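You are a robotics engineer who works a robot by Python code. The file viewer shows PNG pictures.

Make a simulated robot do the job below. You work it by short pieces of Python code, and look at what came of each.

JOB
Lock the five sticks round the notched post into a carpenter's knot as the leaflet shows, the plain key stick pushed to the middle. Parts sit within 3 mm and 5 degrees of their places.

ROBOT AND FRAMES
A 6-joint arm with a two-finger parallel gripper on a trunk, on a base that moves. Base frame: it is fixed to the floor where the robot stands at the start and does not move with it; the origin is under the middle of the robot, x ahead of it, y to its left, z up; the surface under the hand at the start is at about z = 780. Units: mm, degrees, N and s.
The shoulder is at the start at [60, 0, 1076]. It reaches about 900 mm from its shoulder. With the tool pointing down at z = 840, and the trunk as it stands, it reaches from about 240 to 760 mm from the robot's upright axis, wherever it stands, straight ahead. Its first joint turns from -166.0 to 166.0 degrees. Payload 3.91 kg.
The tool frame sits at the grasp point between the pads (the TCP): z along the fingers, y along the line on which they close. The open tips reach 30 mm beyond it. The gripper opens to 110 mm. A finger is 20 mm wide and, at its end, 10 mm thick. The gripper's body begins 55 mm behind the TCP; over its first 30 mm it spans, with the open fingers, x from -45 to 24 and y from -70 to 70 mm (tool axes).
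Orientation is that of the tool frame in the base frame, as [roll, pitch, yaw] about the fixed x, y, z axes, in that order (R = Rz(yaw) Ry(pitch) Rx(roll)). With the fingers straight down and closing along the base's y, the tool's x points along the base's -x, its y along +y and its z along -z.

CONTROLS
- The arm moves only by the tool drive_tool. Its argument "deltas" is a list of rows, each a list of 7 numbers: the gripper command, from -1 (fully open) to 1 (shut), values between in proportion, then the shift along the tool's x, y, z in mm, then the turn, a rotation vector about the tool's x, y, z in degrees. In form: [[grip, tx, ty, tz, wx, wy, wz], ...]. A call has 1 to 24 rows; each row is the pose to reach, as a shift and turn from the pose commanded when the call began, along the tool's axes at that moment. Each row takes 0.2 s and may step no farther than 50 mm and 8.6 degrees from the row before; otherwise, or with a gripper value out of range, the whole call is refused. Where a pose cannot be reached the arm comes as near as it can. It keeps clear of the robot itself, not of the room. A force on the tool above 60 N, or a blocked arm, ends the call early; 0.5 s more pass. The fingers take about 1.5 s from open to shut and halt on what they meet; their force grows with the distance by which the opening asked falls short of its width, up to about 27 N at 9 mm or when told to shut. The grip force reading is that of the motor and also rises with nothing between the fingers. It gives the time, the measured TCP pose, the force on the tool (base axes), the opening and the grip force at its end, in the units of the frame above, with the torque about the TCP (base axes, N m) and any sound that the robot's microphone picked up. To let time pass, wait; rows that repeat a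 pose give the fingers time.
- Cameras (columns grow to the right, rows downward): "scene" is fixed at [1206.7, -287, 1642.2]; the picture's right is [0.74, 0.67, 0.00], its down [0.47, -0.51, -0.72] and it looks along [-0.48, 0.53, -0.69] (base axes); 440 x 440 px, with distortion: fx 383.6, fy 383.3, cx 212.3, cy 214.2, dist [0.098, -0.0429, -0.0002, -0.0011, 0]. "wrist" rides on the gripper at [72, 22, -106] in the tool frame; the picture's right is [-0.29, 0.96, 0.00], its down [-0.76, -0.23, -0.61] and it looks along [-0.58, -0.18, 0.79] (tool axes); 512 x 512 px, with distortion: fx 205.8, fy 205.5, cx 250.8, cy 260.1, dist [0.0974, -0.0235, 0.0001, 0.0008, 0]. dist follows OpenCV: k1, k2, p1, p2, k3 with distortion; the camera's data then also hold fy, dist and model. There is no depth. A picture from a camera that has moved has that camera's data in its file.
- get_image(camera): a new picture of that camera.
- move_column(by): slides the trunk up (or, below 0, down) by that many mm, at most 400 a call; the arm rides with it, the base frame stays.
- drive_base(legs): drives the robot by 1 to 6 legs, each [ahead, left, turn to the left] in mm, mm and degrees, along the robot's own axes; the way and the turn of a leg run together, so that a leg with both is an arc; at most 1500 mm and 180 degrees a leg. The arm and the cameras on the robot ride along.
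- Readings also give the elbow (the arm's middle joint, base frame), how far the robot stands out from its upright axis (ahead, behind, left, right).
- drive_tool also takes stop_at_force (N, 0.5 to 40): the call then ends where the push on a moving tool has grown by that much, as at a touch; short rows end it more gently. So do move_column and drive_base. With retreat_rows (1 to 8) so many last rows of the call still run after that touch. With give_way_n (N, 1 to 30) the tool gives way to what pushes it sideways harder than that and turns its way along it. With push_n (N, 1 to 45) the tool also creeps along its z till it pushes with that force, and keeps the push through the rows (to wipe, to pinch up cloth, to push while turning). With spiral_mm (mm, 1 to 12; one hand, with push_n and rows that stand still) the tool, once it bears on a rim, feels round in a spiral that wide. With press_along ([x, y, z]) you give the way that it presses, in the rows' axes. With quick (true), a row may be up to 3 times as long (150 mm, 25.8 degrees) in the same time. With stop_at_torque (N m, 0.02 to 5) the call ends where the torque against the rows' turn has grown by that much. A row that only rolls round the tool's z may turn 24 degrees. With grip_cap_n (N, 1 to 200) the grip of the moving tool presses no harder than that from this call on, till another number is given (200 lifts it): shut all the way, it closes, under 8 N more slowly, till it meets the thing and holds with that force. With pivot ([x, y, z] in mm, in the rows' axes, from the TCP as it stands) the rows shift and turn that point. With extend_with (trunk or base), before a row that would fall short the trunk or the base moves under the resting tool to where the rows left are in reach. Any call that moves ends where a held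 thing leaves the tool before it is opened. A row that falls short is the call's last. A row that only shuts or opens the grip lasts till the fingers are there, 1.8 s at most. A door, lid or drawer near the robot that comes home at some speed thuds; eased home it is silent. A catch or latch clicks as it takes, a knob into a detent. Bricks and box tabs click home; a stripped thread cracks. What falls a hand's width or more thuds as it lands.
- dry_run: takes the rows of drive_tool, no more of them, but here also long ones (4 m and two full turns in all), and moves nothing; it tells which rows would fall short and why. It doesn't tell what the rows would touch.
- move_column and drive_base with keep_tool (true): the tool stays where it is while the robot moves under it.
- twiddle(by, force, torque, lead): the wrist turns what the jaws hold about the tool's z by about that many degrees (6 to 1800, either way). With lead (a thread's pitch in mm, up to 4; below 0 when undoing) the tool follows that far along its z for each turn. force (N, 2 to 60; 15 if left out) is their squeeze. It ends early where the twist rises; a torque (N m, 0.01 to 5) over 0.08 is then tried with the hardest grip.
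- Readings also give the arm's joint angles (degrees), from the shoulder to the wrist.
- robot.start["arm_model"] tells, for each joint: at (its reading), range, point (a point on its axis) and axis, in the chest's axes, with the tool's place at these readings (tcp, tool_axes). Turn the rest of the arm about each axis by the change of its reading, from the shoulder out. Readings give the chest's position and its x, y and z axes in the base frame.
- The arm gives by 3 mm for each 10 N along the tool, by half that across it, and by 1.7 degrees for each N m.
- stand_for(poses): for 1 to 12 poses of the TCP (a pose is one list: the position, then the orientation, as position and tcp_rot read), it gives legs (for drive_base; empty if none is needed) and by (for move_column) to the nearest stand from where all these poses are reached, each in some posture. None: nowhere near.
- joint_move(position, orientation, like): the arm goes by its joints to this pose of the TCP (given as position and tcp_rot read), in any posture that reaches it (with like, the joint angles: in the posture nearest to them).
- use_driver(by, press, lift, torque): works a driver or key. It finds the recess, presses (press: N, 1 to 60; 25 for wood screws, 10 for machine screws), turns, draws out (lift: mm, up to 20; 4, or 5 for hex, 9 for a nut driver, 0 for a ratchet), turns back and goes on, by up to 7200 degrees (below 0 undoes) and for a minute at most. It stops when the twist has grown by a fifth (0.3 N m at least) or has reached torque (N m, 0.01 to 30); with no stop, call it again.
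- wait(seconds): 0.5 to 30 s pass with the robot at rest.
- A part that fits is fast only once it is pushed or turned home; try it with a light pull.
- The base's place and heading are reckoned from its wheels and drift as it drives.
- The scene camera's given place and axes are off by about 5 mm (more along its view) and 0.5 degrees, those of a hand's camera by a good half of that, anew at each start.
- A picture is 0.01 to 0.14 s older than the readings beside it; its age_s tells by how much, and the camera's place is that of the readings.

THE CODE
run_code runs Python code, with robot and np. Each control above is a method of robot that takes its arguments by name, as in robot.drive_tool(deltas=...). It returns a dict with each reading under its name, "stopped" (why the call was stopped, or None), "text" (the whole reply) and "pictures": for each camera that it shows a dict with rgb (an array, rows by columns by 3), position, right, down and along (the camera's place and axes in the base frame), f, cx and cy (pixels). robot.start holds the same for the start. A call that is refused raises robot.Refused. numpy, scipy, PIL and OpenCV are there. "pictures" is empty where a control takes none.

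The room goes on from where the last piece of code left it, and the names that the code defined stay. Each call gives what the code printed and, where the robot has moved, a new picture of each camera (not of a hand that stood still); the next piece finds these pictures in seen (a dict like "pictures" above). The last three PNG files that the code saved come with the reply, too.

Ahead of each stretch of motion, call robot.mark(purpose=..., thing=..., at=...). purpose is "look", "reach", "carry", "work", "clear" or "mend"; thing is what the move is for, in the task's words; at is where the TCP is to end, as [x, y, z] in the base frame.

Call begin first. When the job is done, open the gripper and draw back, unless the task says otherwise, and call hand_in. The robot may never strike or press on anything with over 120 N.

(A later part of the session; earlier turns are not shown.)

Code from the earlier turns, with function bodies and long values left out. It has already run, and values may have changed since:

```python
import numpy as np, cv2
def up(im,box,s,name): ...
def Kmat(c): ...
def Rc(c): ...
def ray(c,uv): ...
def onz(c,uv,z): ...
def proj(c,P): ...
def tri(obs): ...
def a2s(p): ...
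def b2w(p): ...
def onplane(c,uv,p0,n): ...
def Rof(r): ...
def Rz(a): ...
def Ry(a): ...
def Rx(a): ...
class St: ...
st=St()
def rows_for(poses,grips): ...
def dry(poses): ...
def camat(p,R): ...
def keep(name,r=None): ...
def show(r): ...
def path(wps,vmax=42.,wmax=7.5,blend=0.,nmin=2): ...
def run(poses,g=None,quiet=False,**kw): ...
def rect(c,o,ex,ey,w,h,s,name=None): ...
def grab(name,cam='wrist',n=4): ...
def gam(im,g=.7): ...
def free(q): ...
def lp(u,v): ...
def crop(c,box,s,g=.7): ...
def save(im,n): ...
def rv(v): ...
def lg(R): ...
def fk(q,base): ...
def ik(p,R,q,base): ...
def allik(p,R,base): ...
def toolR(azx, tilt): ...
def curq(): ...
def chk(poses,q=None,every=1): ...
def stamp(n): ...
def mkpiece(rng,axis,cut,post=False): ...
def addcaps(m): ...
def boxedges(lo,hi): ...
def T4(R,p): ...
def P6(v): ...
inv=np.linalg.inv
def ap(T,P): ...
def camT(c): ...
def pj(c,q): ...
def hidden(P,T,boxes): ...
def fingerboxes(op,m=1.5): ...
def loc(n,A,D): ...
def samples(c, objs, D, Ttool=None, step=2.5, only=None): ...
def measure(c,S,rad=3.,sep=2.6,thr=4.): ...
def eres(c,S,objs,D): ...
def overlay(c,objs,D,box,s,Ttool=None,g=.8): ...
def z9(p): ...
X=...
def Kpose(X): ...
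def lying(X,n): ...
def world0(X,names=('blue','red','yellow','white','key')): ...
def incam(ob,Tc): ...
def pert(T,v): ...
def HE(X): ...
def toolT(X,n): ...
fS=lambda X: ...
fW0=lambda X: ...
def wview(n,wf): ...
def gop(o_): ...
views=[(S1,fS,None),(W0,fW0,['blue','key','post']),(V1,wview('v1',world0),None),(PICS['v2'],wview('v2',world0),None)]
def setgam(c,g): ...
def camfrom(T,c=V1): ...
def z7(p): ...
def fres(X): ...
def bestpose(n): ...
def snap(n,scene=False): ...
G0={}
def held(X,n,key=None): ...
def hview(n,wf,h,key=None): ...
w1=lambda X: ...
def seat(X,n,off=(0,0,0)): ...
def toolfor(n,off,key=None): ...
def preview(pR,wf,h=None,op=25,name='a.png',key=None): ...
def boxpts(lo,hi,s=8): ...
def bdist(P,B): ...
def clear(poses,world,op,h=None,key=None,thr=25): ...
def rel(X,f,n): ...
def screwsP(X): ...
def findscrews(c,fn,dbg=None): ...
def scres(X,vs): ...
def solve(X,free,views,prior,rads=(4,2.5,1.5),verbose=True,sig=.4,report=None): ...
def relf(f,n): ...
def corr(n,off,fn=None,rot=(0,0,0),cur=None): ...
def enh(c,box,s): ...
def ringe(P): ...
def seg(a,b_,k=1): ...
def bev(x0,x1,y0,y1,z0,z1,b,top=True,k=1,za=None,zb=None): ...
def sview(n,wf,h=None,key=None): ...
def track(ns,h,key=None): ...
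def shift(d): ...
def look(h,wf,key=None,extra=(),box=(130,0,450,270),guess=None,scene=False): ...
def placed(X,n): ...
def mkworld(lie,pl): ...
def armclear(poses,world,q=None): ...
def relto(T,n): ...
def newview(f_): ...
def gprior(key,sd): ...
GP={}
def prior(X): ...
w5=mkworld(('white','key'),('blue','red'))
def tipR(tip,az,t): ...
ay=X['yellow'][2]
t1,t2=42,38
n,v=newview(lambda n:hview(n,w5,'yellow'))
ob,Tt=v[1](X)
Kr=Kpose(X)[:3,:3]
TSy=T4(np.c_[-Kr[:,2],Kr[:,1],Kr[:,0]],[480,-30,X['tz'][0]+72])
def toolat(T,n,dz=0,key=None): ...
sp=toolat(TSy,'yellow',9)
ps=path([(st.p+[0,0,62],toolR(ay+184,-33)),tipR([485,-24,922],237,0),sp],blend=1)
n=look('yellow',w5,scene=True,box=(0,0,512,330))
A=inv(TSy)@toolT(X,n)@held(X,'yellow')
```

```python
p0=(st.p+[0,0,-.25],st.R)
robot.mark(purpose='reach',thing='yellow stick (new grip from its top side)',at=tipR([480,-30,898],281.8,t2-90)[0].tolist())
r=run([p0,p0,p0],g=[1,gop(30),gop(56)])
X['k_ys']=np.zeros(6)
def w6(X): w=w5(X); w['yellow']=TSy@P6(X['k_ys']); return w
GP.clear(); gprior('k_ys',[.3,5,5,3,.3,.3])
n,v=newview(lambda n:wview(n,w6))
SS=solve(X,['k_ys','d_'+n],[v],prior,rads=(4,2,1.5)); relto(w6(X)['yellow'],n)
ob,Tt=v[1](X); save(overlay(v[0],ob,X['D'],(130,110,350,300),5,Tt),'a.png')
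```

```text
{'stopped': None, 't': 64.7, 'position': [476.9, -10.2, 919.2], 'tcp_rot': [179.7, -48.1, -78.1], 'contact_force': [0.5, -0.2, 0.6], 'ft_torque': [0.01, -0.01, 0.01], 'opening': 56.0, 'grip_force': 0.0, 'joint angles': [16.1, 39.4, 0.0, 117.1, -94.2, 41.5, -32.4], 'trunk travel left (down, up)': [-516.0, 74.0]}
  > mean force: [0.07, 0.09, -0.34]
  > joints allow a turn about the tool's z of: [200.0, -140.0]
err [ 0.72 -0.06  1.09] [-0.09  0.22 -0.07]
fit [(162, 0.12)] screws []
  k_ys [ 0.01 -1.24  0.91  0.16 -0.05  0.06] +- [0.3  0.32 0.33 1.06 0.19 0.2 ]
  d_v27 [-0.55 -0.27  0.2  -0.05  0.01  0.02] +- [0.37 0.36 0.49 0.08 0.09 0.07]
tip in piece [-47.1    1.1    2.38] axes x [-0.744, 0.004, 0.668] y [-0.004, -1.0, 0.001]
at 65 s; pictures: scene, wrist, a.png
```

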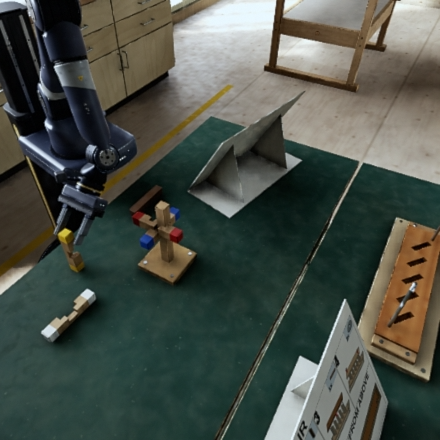

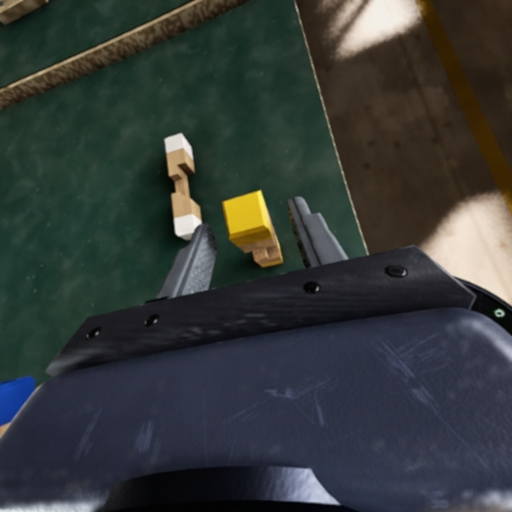

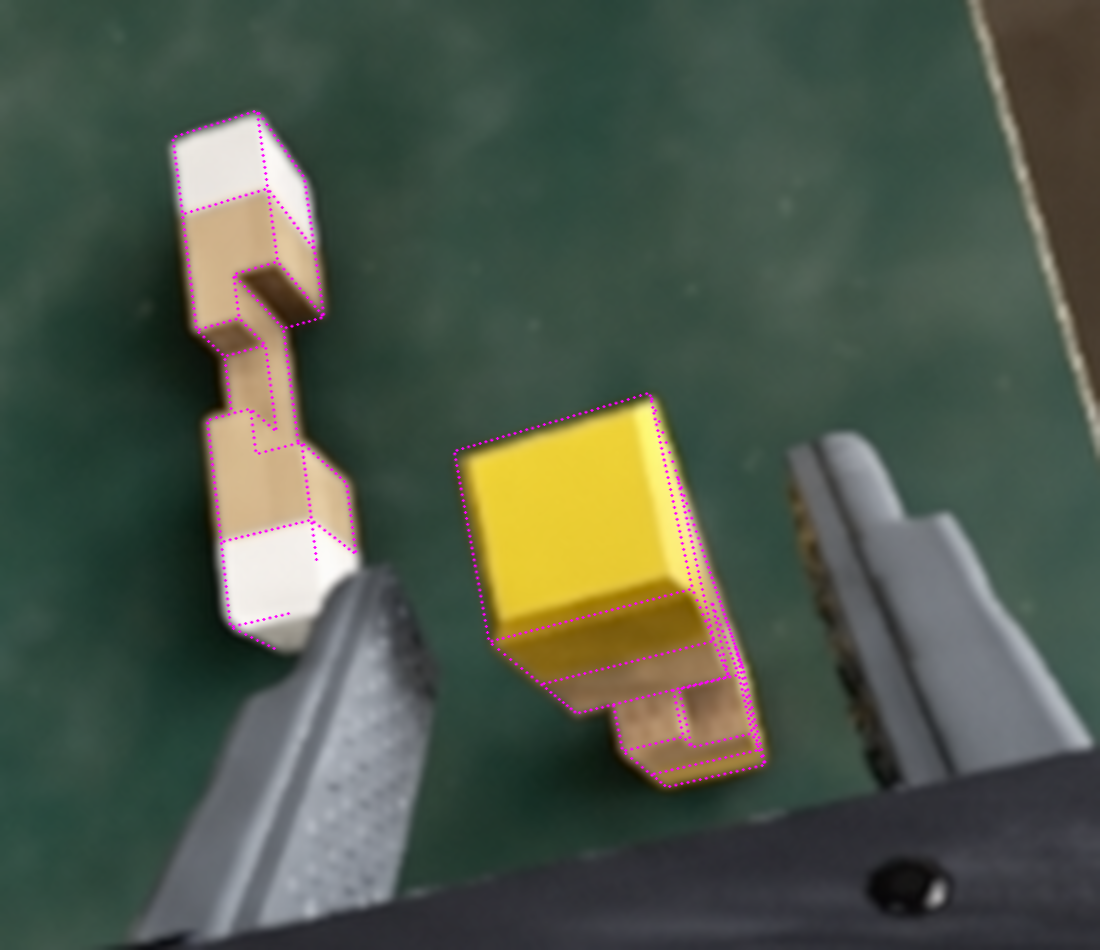

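```python
Ts=w6(X)['yellow']; tip0=st.p+30*st.R[:,2]; tip1=ap(Ts,[-45,0,-2])
ps=path([tipR(tip0+(tip1-tip0)*s,281.8,48+(t2-90-48)*s) for s in np.linspace(0,1,11)[1:]],wmax=6.3)
chk(ps,every=3); clear(ps,w6(X),56,thr=70)
r=run(ps)
n,v=newview(lambda n:wview(n,w6))
SS=solve(X,['k_ys','d_'+n,'d_v27'],views[-2:],prior,rads=(4,2,1.5)); relto(w6(X)['yellow'],n)
ob,Tt=v[1](X); save(overlay(v[0],ob,X['D'],(100,0,400,300),4,Tt),'a.png')
```

```text
0 [476. -11. 919.] [ 17.  38. 116. -90.  38. -37.] 
3 [477. -18. 925.] [ 25.  33. 110. -50.  28. -84.] 
6 [479. -26. 927.] [  33.   35.  101.  -11.   38. -127.] 
9 [480. -35. 927.] [  40.   41.   90.    6.   56. -145.] 
12 [482. -43. 924.] [  45.   49.   78.   15.   76. -153.] 
15 [483. -50. 919.] [  48.   60.   66.   20.   94. -156.] 
17 [483. -52. 916.] [  49.   64.   61.   23.  102. -156.] 
near {('body', 'red'): (47.3, 0), ('body', 'yellow'): (55.0, 13), ('fing', 'yellow'): (13.6, 0)}
{'stopped': None, 't': 69.3, 'position': [483.6, -53.5, 916.4], 'tcp_rot': [-179.9, 52.2, -78.1], 'contact_force': [-0.2, 0.0, -0.1], 'ft_torque': [0.03, 0.01, 0.0], 'opening': 56.0, 'grip_force': 0.0, 'joint angles': [49.5, 64.4, 0.0, 60.7, 22.9, 102.3, -156.3], 'trunk travel left (down, up)': [-516.0, 74.0]}
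  > joints allow a turn about the tool's z of: [320.0, -10.0]
err [ 0.25 -1.2   0.61] [ 0.21 -0.02  0.02]
fit [(161, 0.11), (267, 0.09)] screws []
  k_ys [ 0.   -1.11  0.99  0.17 -0.02 -0.03] +- [0.22 0.15 0.26 0.42 0.14 0.08]
  d_v28 [-0.56 -0.04 -0.38 -0.02  0.04  0.07] +- [0.19 0.33 0.22 0.07 0.06 0.05]
  d_v27 [-0.39 -0.29  0.13 -0.06  0.03  0.01] +- [0.25 0.33 0.45 0.08 0.08 0.07]
tip in piece [-45.9   -0.54  -1.81] axes x [0.79, 0.005, 0.613] y [0.001, -1.0, 0.007]
at 69 s; pictures: scene, wrist, a.png
```

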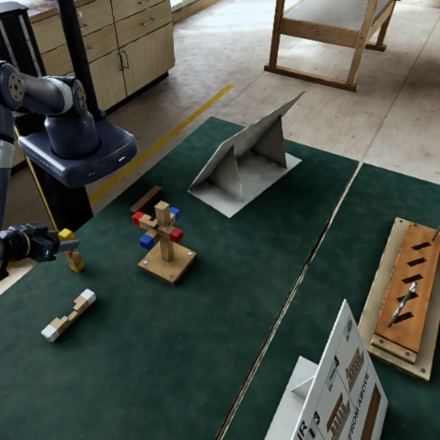

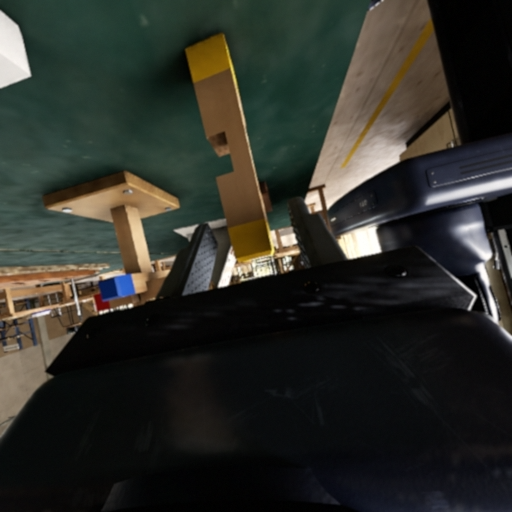

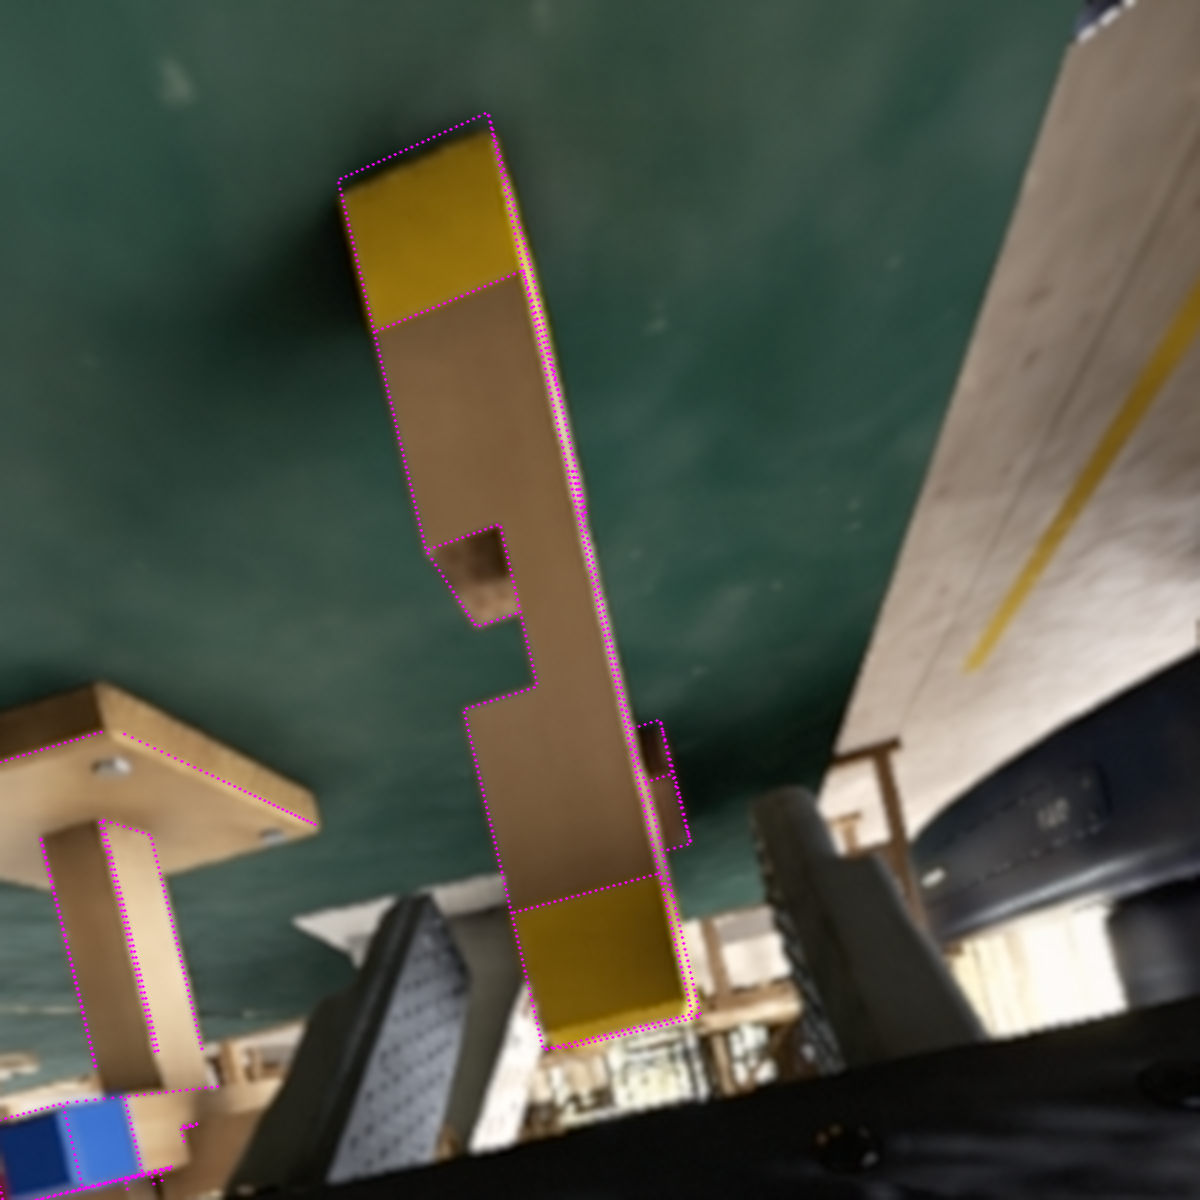

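```python
r=run([(st.p,st.R)],g=[1])
Tyl=w6(X)['yellow']; GP.clear()
n,v=newview(lambda n:hview(n,w5,'yellow'))
G0['yellow']=inv(toolT(X,n))@Tyl; X['g_yellow']=np.zeros(6)
SS=solve(X,['g_yellow','d_'+n],[v],prior,rads=(4,2,1.5)); print(held(X,'yellow'))
pf,Rf=toolfor('yellow',(0,-38,20)); pm,_=toolfor('yellow',(0,-85,30))
ps=path([(st.p+[0,6,32],toolR(281.8,-47)),(pm*.75+st.p*.25+[-22,0,10],toolR(281.8,20)),(pm,toolR(281.8,35)),(pf,Rf)],blend=1,wmax=7)
chk(ps,every=2);clear(ps,w5(X),25,'yellow',thr=50);armclear(ps,w5(X))
```

```text
{'stopped': None, 't': 70.3, 'position': [483.5, -53.1, 916.3], 'tcp_rot': [180.0, 52.3, -78.2], 'contact_force': [-0.8, -0.9, 0.6], 'ft_torque': [0.01, 0.01, 0.02], 'opening': 24.9, 'grip_force': 26.8, 'joint angles': [49.5, 64.4, 0.0, 60.8, 22.9, 102.3, -156.2], 'trunk travel left (down, up)': [-516.0, 74.0]}
  > mean force: [-0.05, 0.1, -0.03]
  > joints allow a turn about the tool's z of: [320.0, -10.0]
err [ 0.15 -0.8   0.51] [ 0.29  0.06 -0.  ]
fit [(276, 0.1)] screws []
  g_yellow [-0.16  0.03  0.13 -0.06 -0.01  0.07] +- [0.32 0.14 0.5  0.43 0.29 0.09]
  d_v29 [-0.22  0.28 -0.03 -0.02  0.04  0.11] +- [0.22 0.52 0.3  0.07 0.08 0.06]
[[ 0.79  0.    0.61 37.86]
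 [-0.   -1.    0.   -0.04]
 [ 0.61 -0.   -0.79 56.27]
 [ 0.    0.    0.    1.  ]]
0 [483. -48. 935.] [  49.   60.   64.   22.  100. -155.] 
2 [487. -15. 954.] [  44.   49.   76.   19.   85. -152.] 
4 [491.  22. 962.] [  37.   39.   88.   15.   70. -146.] 
6 [496.  59. 970.] [  28.   31.   97.    7.   57. -134.] 
8 [500.  96. 978.] [  17.   25.  104.   -8.   48. -113.] 
10 [509. 135. 986.] [  3.  24. 107. -27.  47. -86.] 
12 [543. 185. 992.] [-11.  30. 102. -42.  56. -64.] 
14 [586. 203. 985.] [-14.  37.  93. -44.  61. -62.] 
near {('held', 'table'): (16.8, 0), ('fing', 'red'): (32.1, 11), ('held', 'red'): (7.9, 14), ('fing', 'post'): (29.6, 14), ('fing', 'blue'): (25.6, 14), ('held', 'post'): (25.4, 14), ('held', 'blue'): (24.8, 14)}
arm near {}
at 70 s; pictures: scene, wrist
```

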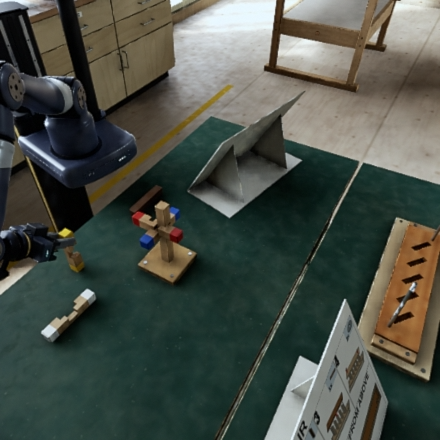

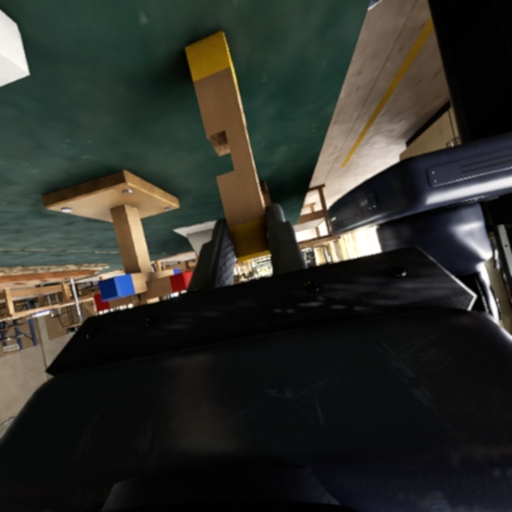

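```python
pf,Rf=toolfor('yellow',(0,-34,24)); pm,_=toolfor('yellow',(0,-90,42))
ps=path([(st.p+[0,6,32],toolR(281.8,-47)),(pm*.75+st.p*.25+[-18,0,14],toolR(281.8,22)),(pm,toolR(281.8,37)),(pf,Rf)],blend=1,wmax=7,vmax=36)
clear(ps,w5(X),25,'yellow',thr=50);armclear(ps+[toolfor('yellow',(0,0,0))],w5(X)); clear([toolfor('yellow',(0,0,0))],{},25,thr=80)
robot.mark(purpose='carry',thing='yellow stick',at=toolfor('yellow',(0,0,0))[0].tolist())
r=run(ps)
gprior('g_yellow',[.3,.15,.4,.4,.3,.1])
n=look('yellow',w5,extra=['k_blue','k_red'],box=(70,10,370,280)); track([n],'yellow')
```

```text
near {('held', 'table'): (15.0, 0), ('fing', 'red'): (41.3, 11), ('held', 'red'): (11.9, 15), ('fing', 'post'): (27.7, 15), ('fing', 'blue'): (29.5, 15), ('held', 'post'): (21.4, 15), ('held', 'blue'): (26.7, 15)}
arm near {'leaf': (62, 16)}
near {('body', 'leaf'): (69.8, 0), ('wrist', 'leaf'): (55.7, 0)}
{'stopped': None, 't': 74.7, 'position': [589.2, 203.8, 990.6], 'tcp_rot': [179.8, -37.3, -78.0], 'contact_force': [-0.2, -0.6, -0.5], 'ft_torque': [0.01, -0.02, -0.01], 'opening': 24.9, 'grip_force': 27.1, 'joint angles': [-13.3, 36.2, 0.0, 92.7, -43.8, 61.1, -63.0], 'trunk travel left (down, up)': [-516.0, 74.0]}
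  > joints allow a turn about the tool's z of: [230.0, -110.0]
err [-1.19  0.03  1.4 ] [0.37 0.03 0.16]
fit [(314, 0.09)] screws []
  d_v30 [-0.17 -0.17  0.77 -0.1   0.02 -0.05] +- [0.26 0.22 0.5  0.06 0.08 0.06]
  g_yellow [-0.11 -0.03  0.06  0.05  0.11  0.01] +- [0.12 0.07 0.21 0.29 0.15 0.06]
  k_blue [-0.18  0.26 -0.62  0.35  0.32 -0.1 ] +- [1.06 0.86 2.07 1.61 1.3  0.76]
  k_red [-0.29 -0.09 -1.13  0.92  0.29 -0.31] +- [0.42 0.35 0.84 0.67 0.42 0.3 ]
 REL blue [-0.18  0.26 -0.62  0.35  0.32 -0.1 ] +- [1.06 0.86 2.07 1.61 1.3  0.76]
 REL red [-0.29 -0.09 -1.13  0.92  0.29 -0.31] +- [0.42 0.35 0.84 0.67 0.42 0.3 ]
 REL yellow [ -1.22 -34.78  25.62   0.08   0.4    0.05] +- [0.29 0.19 0.5  0.3  0.17 0.08]
v30 F(knot) [ 0.55 -0.32 -0.5 ] M [ 0.02  0.01 -0.01]
v30 cmd [  0.05 -34.07  23.93] [ 0.11  0.12 -0.05] act-cmd [-1.27 -0.72  1.7 ] [-0.03  0.27  0.11] dq [ 0.19 -0.47  0.5   0.28 -0.37 -0.32]
at 75 s; pictures: scene, wrist, a.png
```

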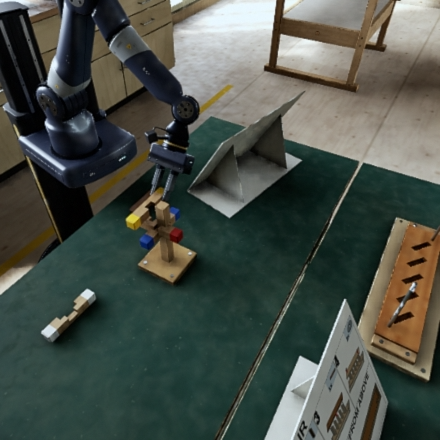

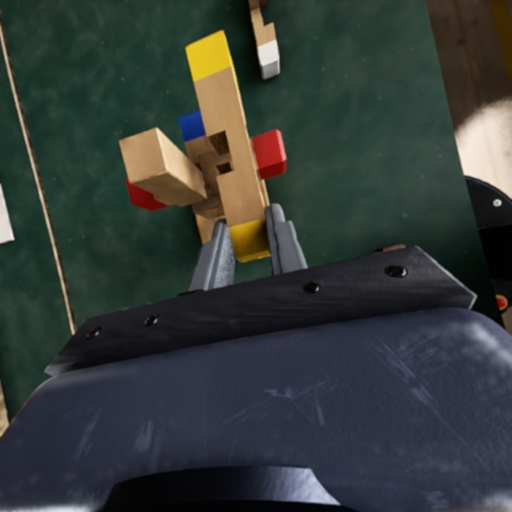

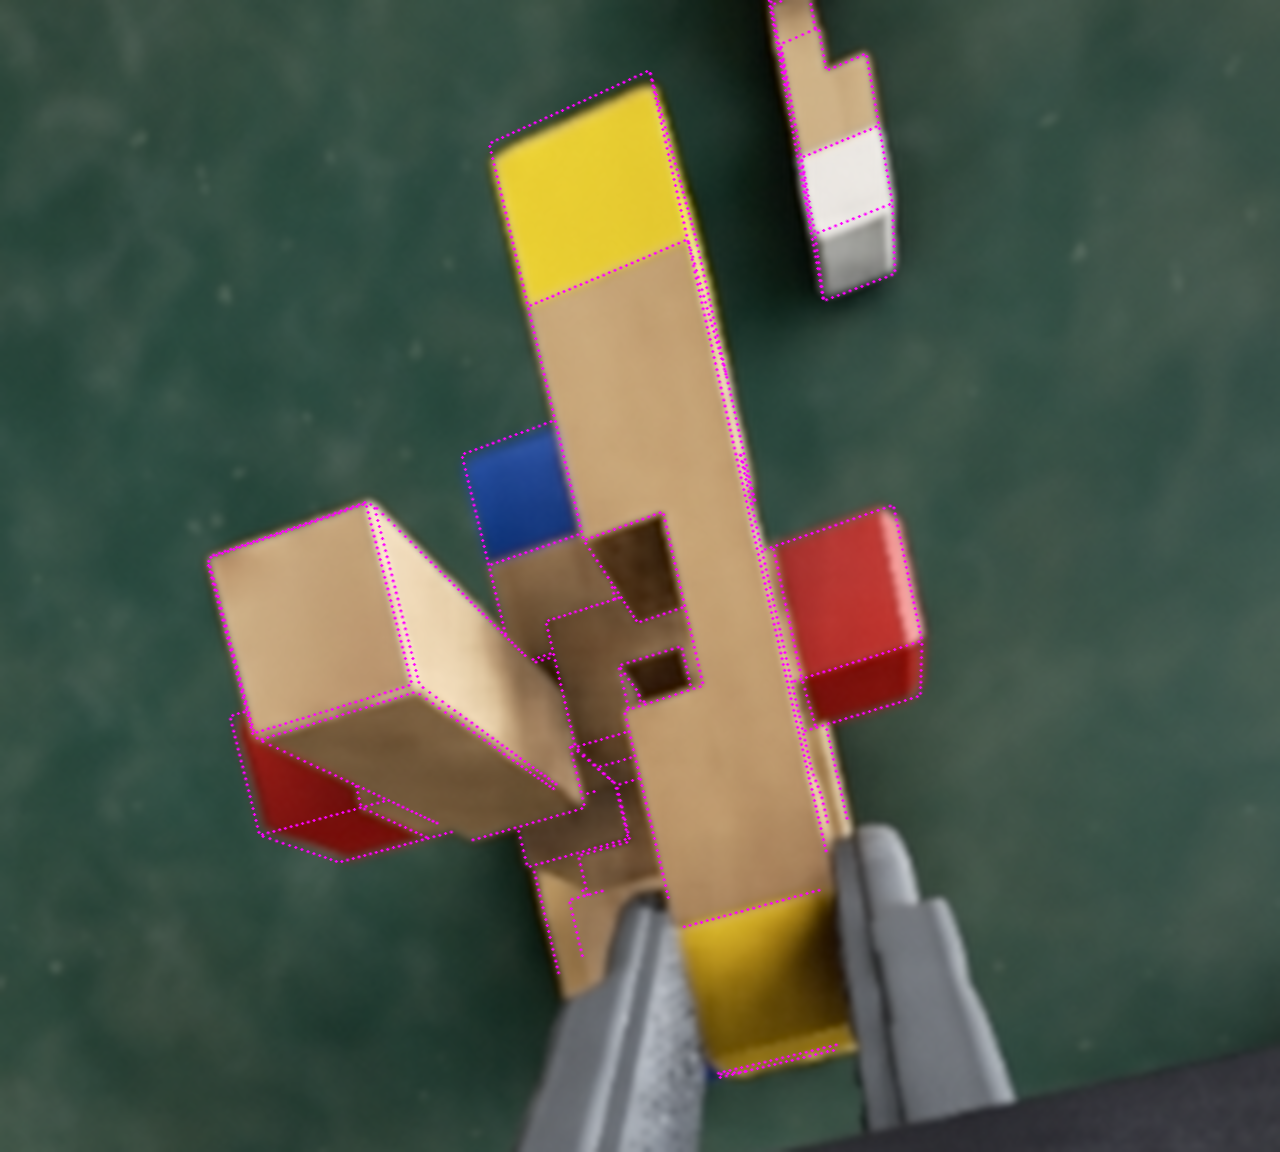

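```python
GP['k_blue']=(np.array([-.4,.3,-.5,1,.1,0]),np.array([.15,.25,.2,.5,.4,.3])); GP['k_red']=(np.array([-.35,-.2,-.8,.7,.1,-.3]),np.array([.2,.3,.3,.5,.5,.3]))
gprior('g_yellow',[.15,.1,.2,.3,.2,.1])
r=run(path([shift((1.0,19.8,-8.5))],vmax=8))
n=look('yellow',w5,extra=['k_blue','k_red'],box=(100,20,350,260)); track([n],'yellow')
```

```text
{'stopped': None, 't': 75.8, 'position': [609.3, 206.2, 981.4], 'tcp_rot': [179.7, -37.3, -78.0], 'contact_force': [0.3, 0.7, -1.0], 'ft_torque': [0.04, -0.01, 0.0], 'opening': 24.9, 'grip_force': 27.3, 'joint angles': [-13.0, 39.4, 0.0, 88.8, -43.6, 61.5, -63.7], 'trunk travel left (down, up)': [-516.0, 74.0]}
  > joints allow a turn about the tool's z of: [230.0, -110.0]
err [-0.67 -0.63  0.7 ] [0.35 0.11 0.1 ]
fit [(335, 0.09)] screws []
  d_v31 [-0.33 -0.64  0.17 -0.08  0.02  0.01] +- [0.16 0.19 0.38 0.05 0.07 0.06]
  g_yellow [-0.11 -0.04  0.07  0.08  0.11 -0.  ] +- [0.08 0.06 0.13 0.24 0.12 0.06]
  k_blue [-0.39  0.29 -0.49  0.95  0.09 -0.02] +- [0.15 0.23 0.2  0.48 0.38 0.26]
  k_red [-0.38 -0.23 -0.81  0.82  0.1  -0.35] +- [0.15 0.13 0.24 0.31 0.27 0.17]
 REL blue [-0.39  0.29 -0.49  0.95  0.09 -0.02] +- [0.15 0.23 0.2  0.48 0.38 0.26]
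 REL red [-0.38 -0.23 -0.81  0.82  0.1  -0.35] +- [0.15 0.13 0.24 0.31 0.27 0.17]
 REL yellow [  0.8  -15.07  16.73   0.06   0.41   0.02] +- [0.22 0.12 0.37 0.25 0.13 0.08]
v31 F(knot) [-0.62  0.44 -1.  ] M [0.02 0.04 0.  ]
v31 cmd [  1.05 -14.27  15.44] [ 0.14  0.13 -0.07] act-cmd [-0.25 -0.8   1.3 ] [-0.07  0.29  0.09] dq [ 0.29 -0.49  0.48  0.3  -0.33 -0.36]
at 76 s; pictures: scene, wrist, a.png
```

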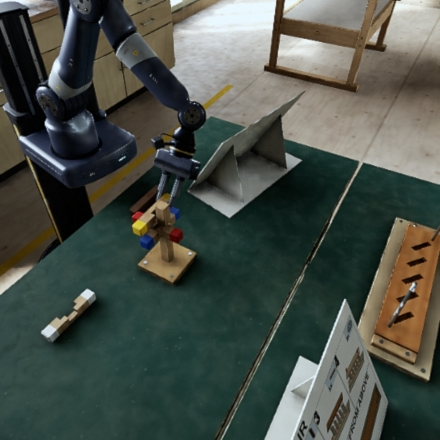

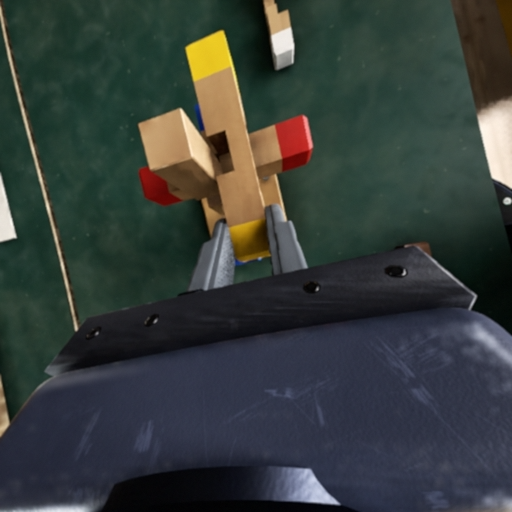

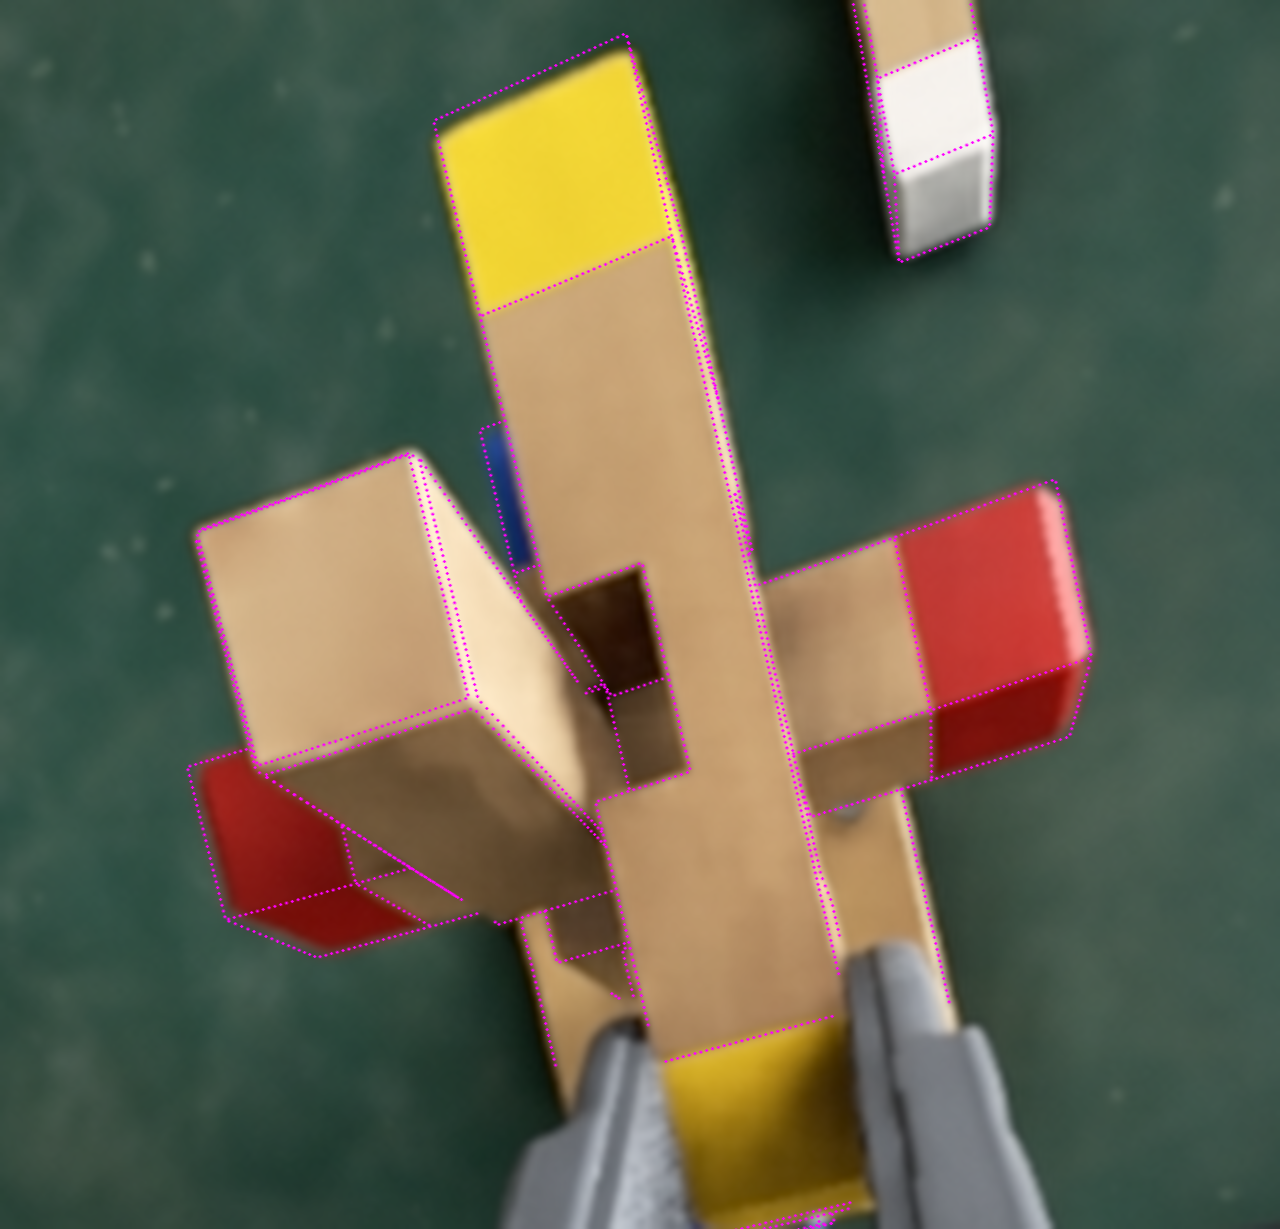

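```python
r=run([shift((-.7,1.4,-.3)),shift((-.7,2.8,-.5)),shift((-.7,4.,-.7))])
n=look('yellow',w5,extra=['k_blue','k_red'],box=(100,20,350,260)); track([n],'yellow')
```

```text
{'stopped': None, 't': 76.8, 'position': [612.2, 209.0, 981.0], 'tcp_rot': [179.7, -37.3, -78.0], 'contact_force': [-0.5, 0.5, -0.6], 'ft_torque': [-0.01, -0.01, 0.01], 'opening': 24.9, 'grip_force': 26.7, 'joint angles': [-13.1, 39.8, 0.0, 88.3, -43.6, 61.6, -63.6], 'trunk travel left (down, up)': [-516.0, 74.0]}
  > joints allow a turn about the tool's z of: [230.0, -100.0]
err [-1.55  0.67  1.  ] [0.35 0.11 0.1 ]
fit [(307, 0.09)] screws []
  d_v32 [-0.58 -1.2   0.19 -0.06  0.   -0.  ] +- [0.16 0.18 0.39 0.05 0.07 0.06]
  g_yellow [-0.11 -0.03  0.07  0.08  0.12  0.  ] +- [0.08 0.06 0.13 0.24 0.12 0.05]
  k_blue [-0.4   0.3  -0.5   0.94  0.1   0.  ] +- [0.15 0.25 0.2  0.49 0.39 0.3 ]
  k_red [-0.39 -0.18 -0.82  0.85  0.22 -0.37] +- [0.15 0.13 0.24 0.31 0.28 0.18]
 REL blue [-0.4   0.3  -0.5   0.94  0.1  -0.  ] +- [0.15 0.25 0.2  0.49 0.39 0.3 ]
 REL red [-0.39 -0.18 -0.82  0.85  0.22 -0.37] +- [0.15 0.13 0.24 0.31 0.28 0.18]
 REL yellow [ -0.12 -12.3   15.75   0.13   0.42  -0.  ] +- [0.21 0.12 0.38 0.25 0.13 0.08]
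v32 F(knot) [-0.59 -0.39 -0.6 ] M [ 0.01 -0.01  0.01]
v32 cmd [  0.35 -10.27  14.74] [ 0.14  0.14 -0.06] act-cmd [-0.47 -2.03  1.01] [-0.01  0.29  0.06] dq [ 0.26 -0.63  0.82  0.17 -0.49 -0.08]
at 77 s; pictures: scene, wrist, a.png
```

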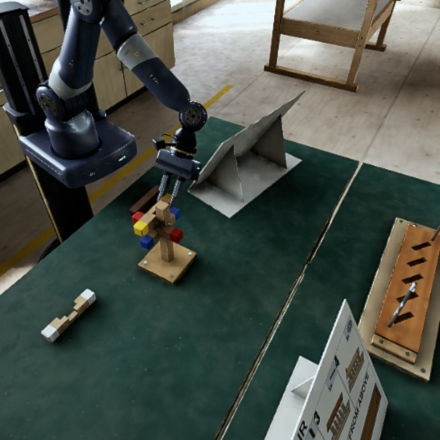

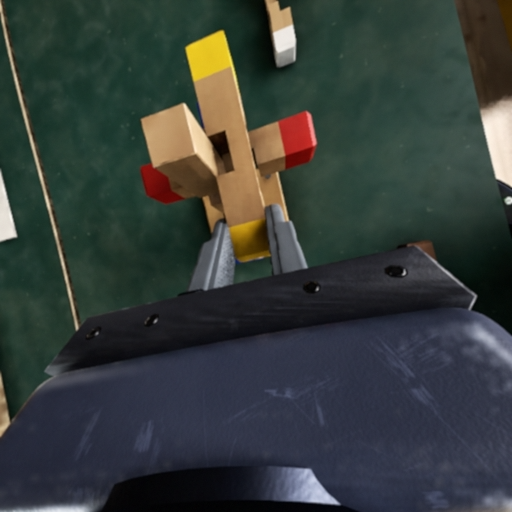

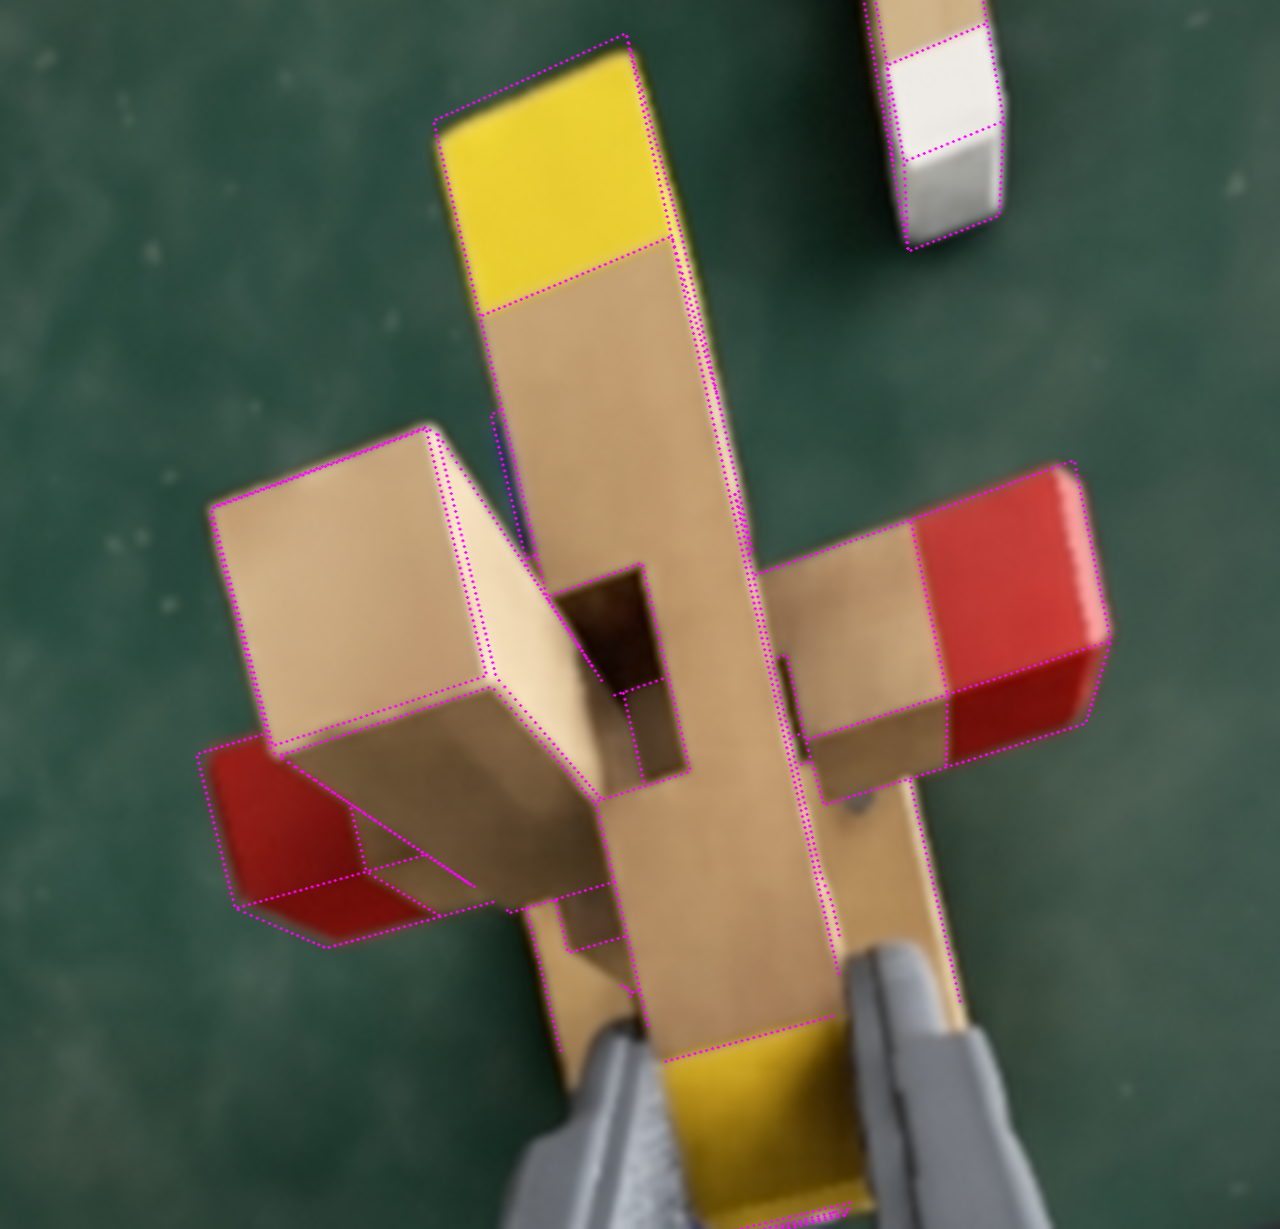

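```python
r=run([shift((0,y,-1.5*y/11.4)) for y in(1.2,3,6,9,10.6,11.4)],stop_at_force=6)
n=look('yellow',w5,extra=['k_blue','k_red'],box=(100,20,350,260)); track([n],'yellow')
```

```text
{'stopped': None, 't': 78.2, 'position': [623.2, 210.5, 978.0], 'tcp_rot': [179.7, -37.3, -78.0], 'contact_force': [0.1, -0.1, -0.5], 'ft_torque': [0.07, 0.01, 0.01], 'opening': 24.9, 'grip_force': 27.1, 'joint angles': [-13.0, 41.3, 0.0, 85.8, -43.2, 62.3, -64.5], 'trunk travel left (down, up)': [-516.0, 74.0]}
  > joints allow a turn about the tool's z of: [230.0, -100.0]
err [-1.71 -0.16 -0.5 ] [0.35 0.11 0.1 ]
fit [(299, 0.09)] screws []
  d_v33 [-0.35 -0.84  0.64 -0.07 -0.    0.01] +- [0.15 0.22 0.41 0.05 0.07 0.06]
  g_yellow [-0.1  -0.05  0.05  0.07  0.09  0.02] +- [0.08 0.06 0.14 0.25 0.13 0.06]
  k_blue [-0.4   0.3  -0.5   0.94  0.1   0.  ] +- [0.15 0.25 0.2  0.49 0.39 0.3 ]
  k_red [-0.37 -0.14 -0.83  0.91  0.22 -0.38] +- [0.17 0.13 0.25 0.31 0.25 0.18]
 REL blue [-0.4   0.3  -0.5   0.94  0.1  -0.  ] +- [0.15 0.25 0.2  0.49 0.39 0.3 ]
 REL red [-0.37 -0.14 -0.83  0.91  0.22 -0.38] +- [0.17 0.13 0.25 0.31 0.25 0.18]
 REL yellow [ 0.32 -0.52 14.21  0.1   0.39  0.02] +- [0.25 0.11 0.4  0.26 0.14 0.08]
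v33 F(knot) [ 0.12  0.08 -0.5 ] M [0.   0.07 0.01]
v33 cmd [ 0.35  1.12 13.21] [ 0.13  0.11 -0.05] act-cmd [-0.04 -1.63  1.  ] [-0.03  0.29  0.07] dq [ 0.32 -0.61  0.75  0.24 -0.45 -0.21]
at 78 s; pictures: scene, wrist, a.png
```

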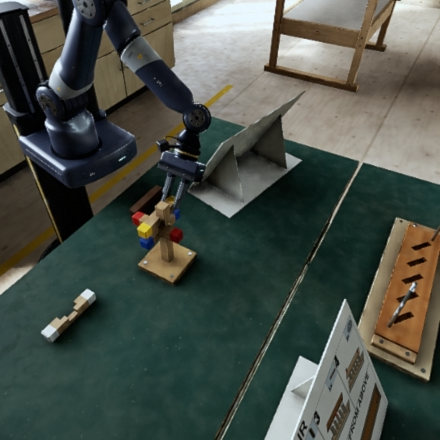

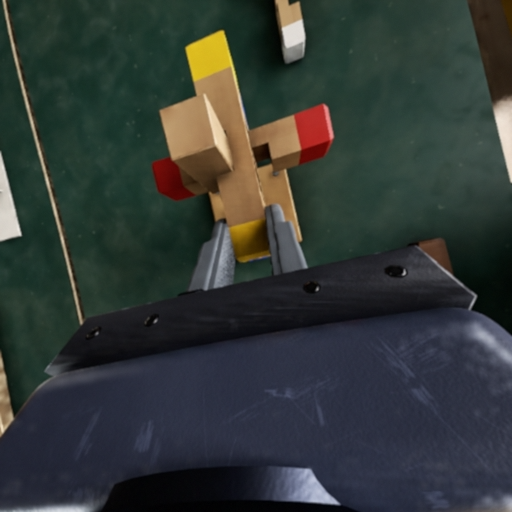

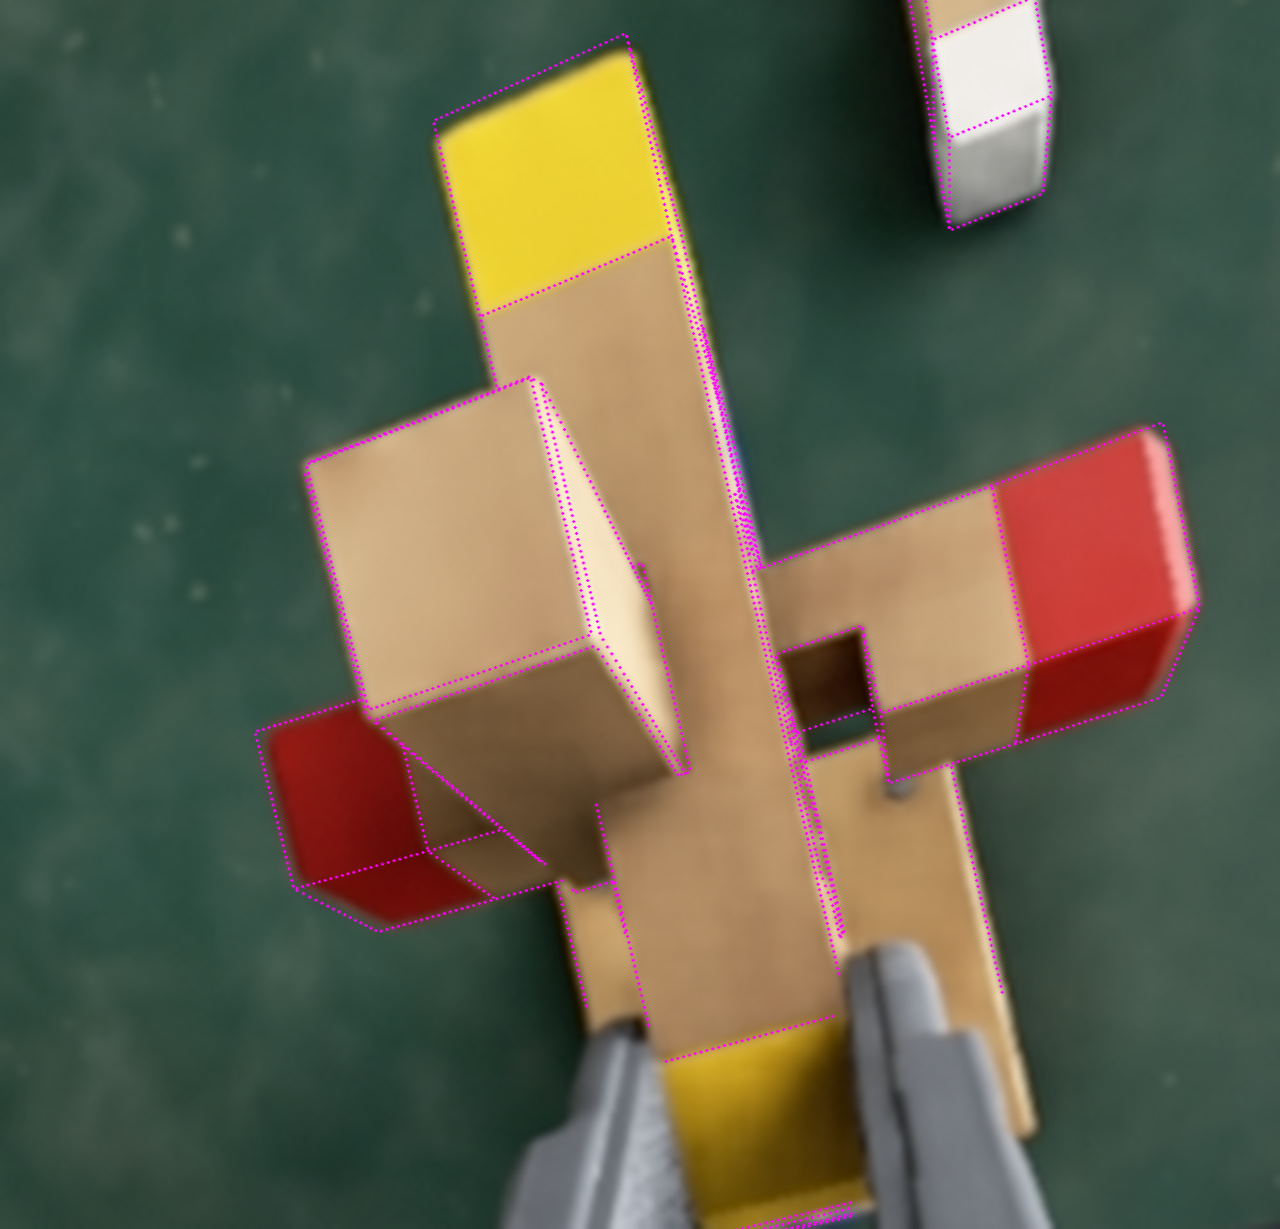

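```python
r=run([shift((-.1,.05,-z)) for z in(1.4,2.7,3.8)])
n=look('yellow',w5,extra=['k_blue','k_red'],box=(100,20,350,260)); track([n],'yellow')
```

```text
{'stopped': None, 't': 79.0, 'position': [623.7, 210.5, 976.8], 'tcp_rot': [179.7, -37.3, -78.0], 'contact_force': [-0.5, 1.7, -0.4], 'ft_torque': [0.07, -0.01, -0.05], 'opening': 24.9, 'grip_force': 26.7, 'joint angles': [-13.0, 41.7, 0.0, 85.7, -43.4, 62.0, -64.2], 'trunk travel left (down, up)': [-516.0, 74.0]}
  > joints allow a turn about the tool's z of: [230.0, -100.0]
err [-1.24 -0.27  2.1 ] [0.35 0.11 0.1 ]
fit [(309, 0.08)] screws []
  d_v34 [-0.89 -0.95  0.09 -0.04  0.02 -0.04] +- [0.16 0.24 0.42 0.05 0.07 0.06]
  g_yellow [-0.11 -0.02  0.05  0.02  0.1  -0.  ] +- [0.08 0.06 0.14 0.24 0.13 0.06]
  k_blue [-0.4   0.3  -0.5   0.94  0.1  -0.  ] +- [0.15 0.25 0.2  0.49 0.39 0.3 ]
  k_red [-0.33 -0.14 -0.72  0.85  0.25 -0.41] +- [0.17 0.14 0.26 0.32 0.27 0.19]
 REL blue [-0.4   0.3  -0.5   0.94  0.1   0.  ] +- [0.15 0.25 0.2  0.49 0.39 0.3 ]
 REL red [-0.33 -0.14 -0.72  0.85  0.25 -0.41] +- [0.17 0.14 0.26 0.32 0.27 0.19]
 REL yellow [ 0.5   0.04 11.72  0.08  0.42 -0.02] +- [0.27 0.11 0.41 0.25 0.14 0.08]
v34 F(knot) [-1.77 -0.14 -0.4 ] M [ 0.02  0.07 -0.05]
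v34 cmd [0.25 1.19 9.41] [ 0.08  0.11 -0.07] act-cmd [ 0.25 -1.15  2.31] [0.01 0.3  0.05] dq [ 0.33 -0.62  0.55  0.22 -0.39 -0.31]
at 79 s; pictures: scene, wrist, a.png
```

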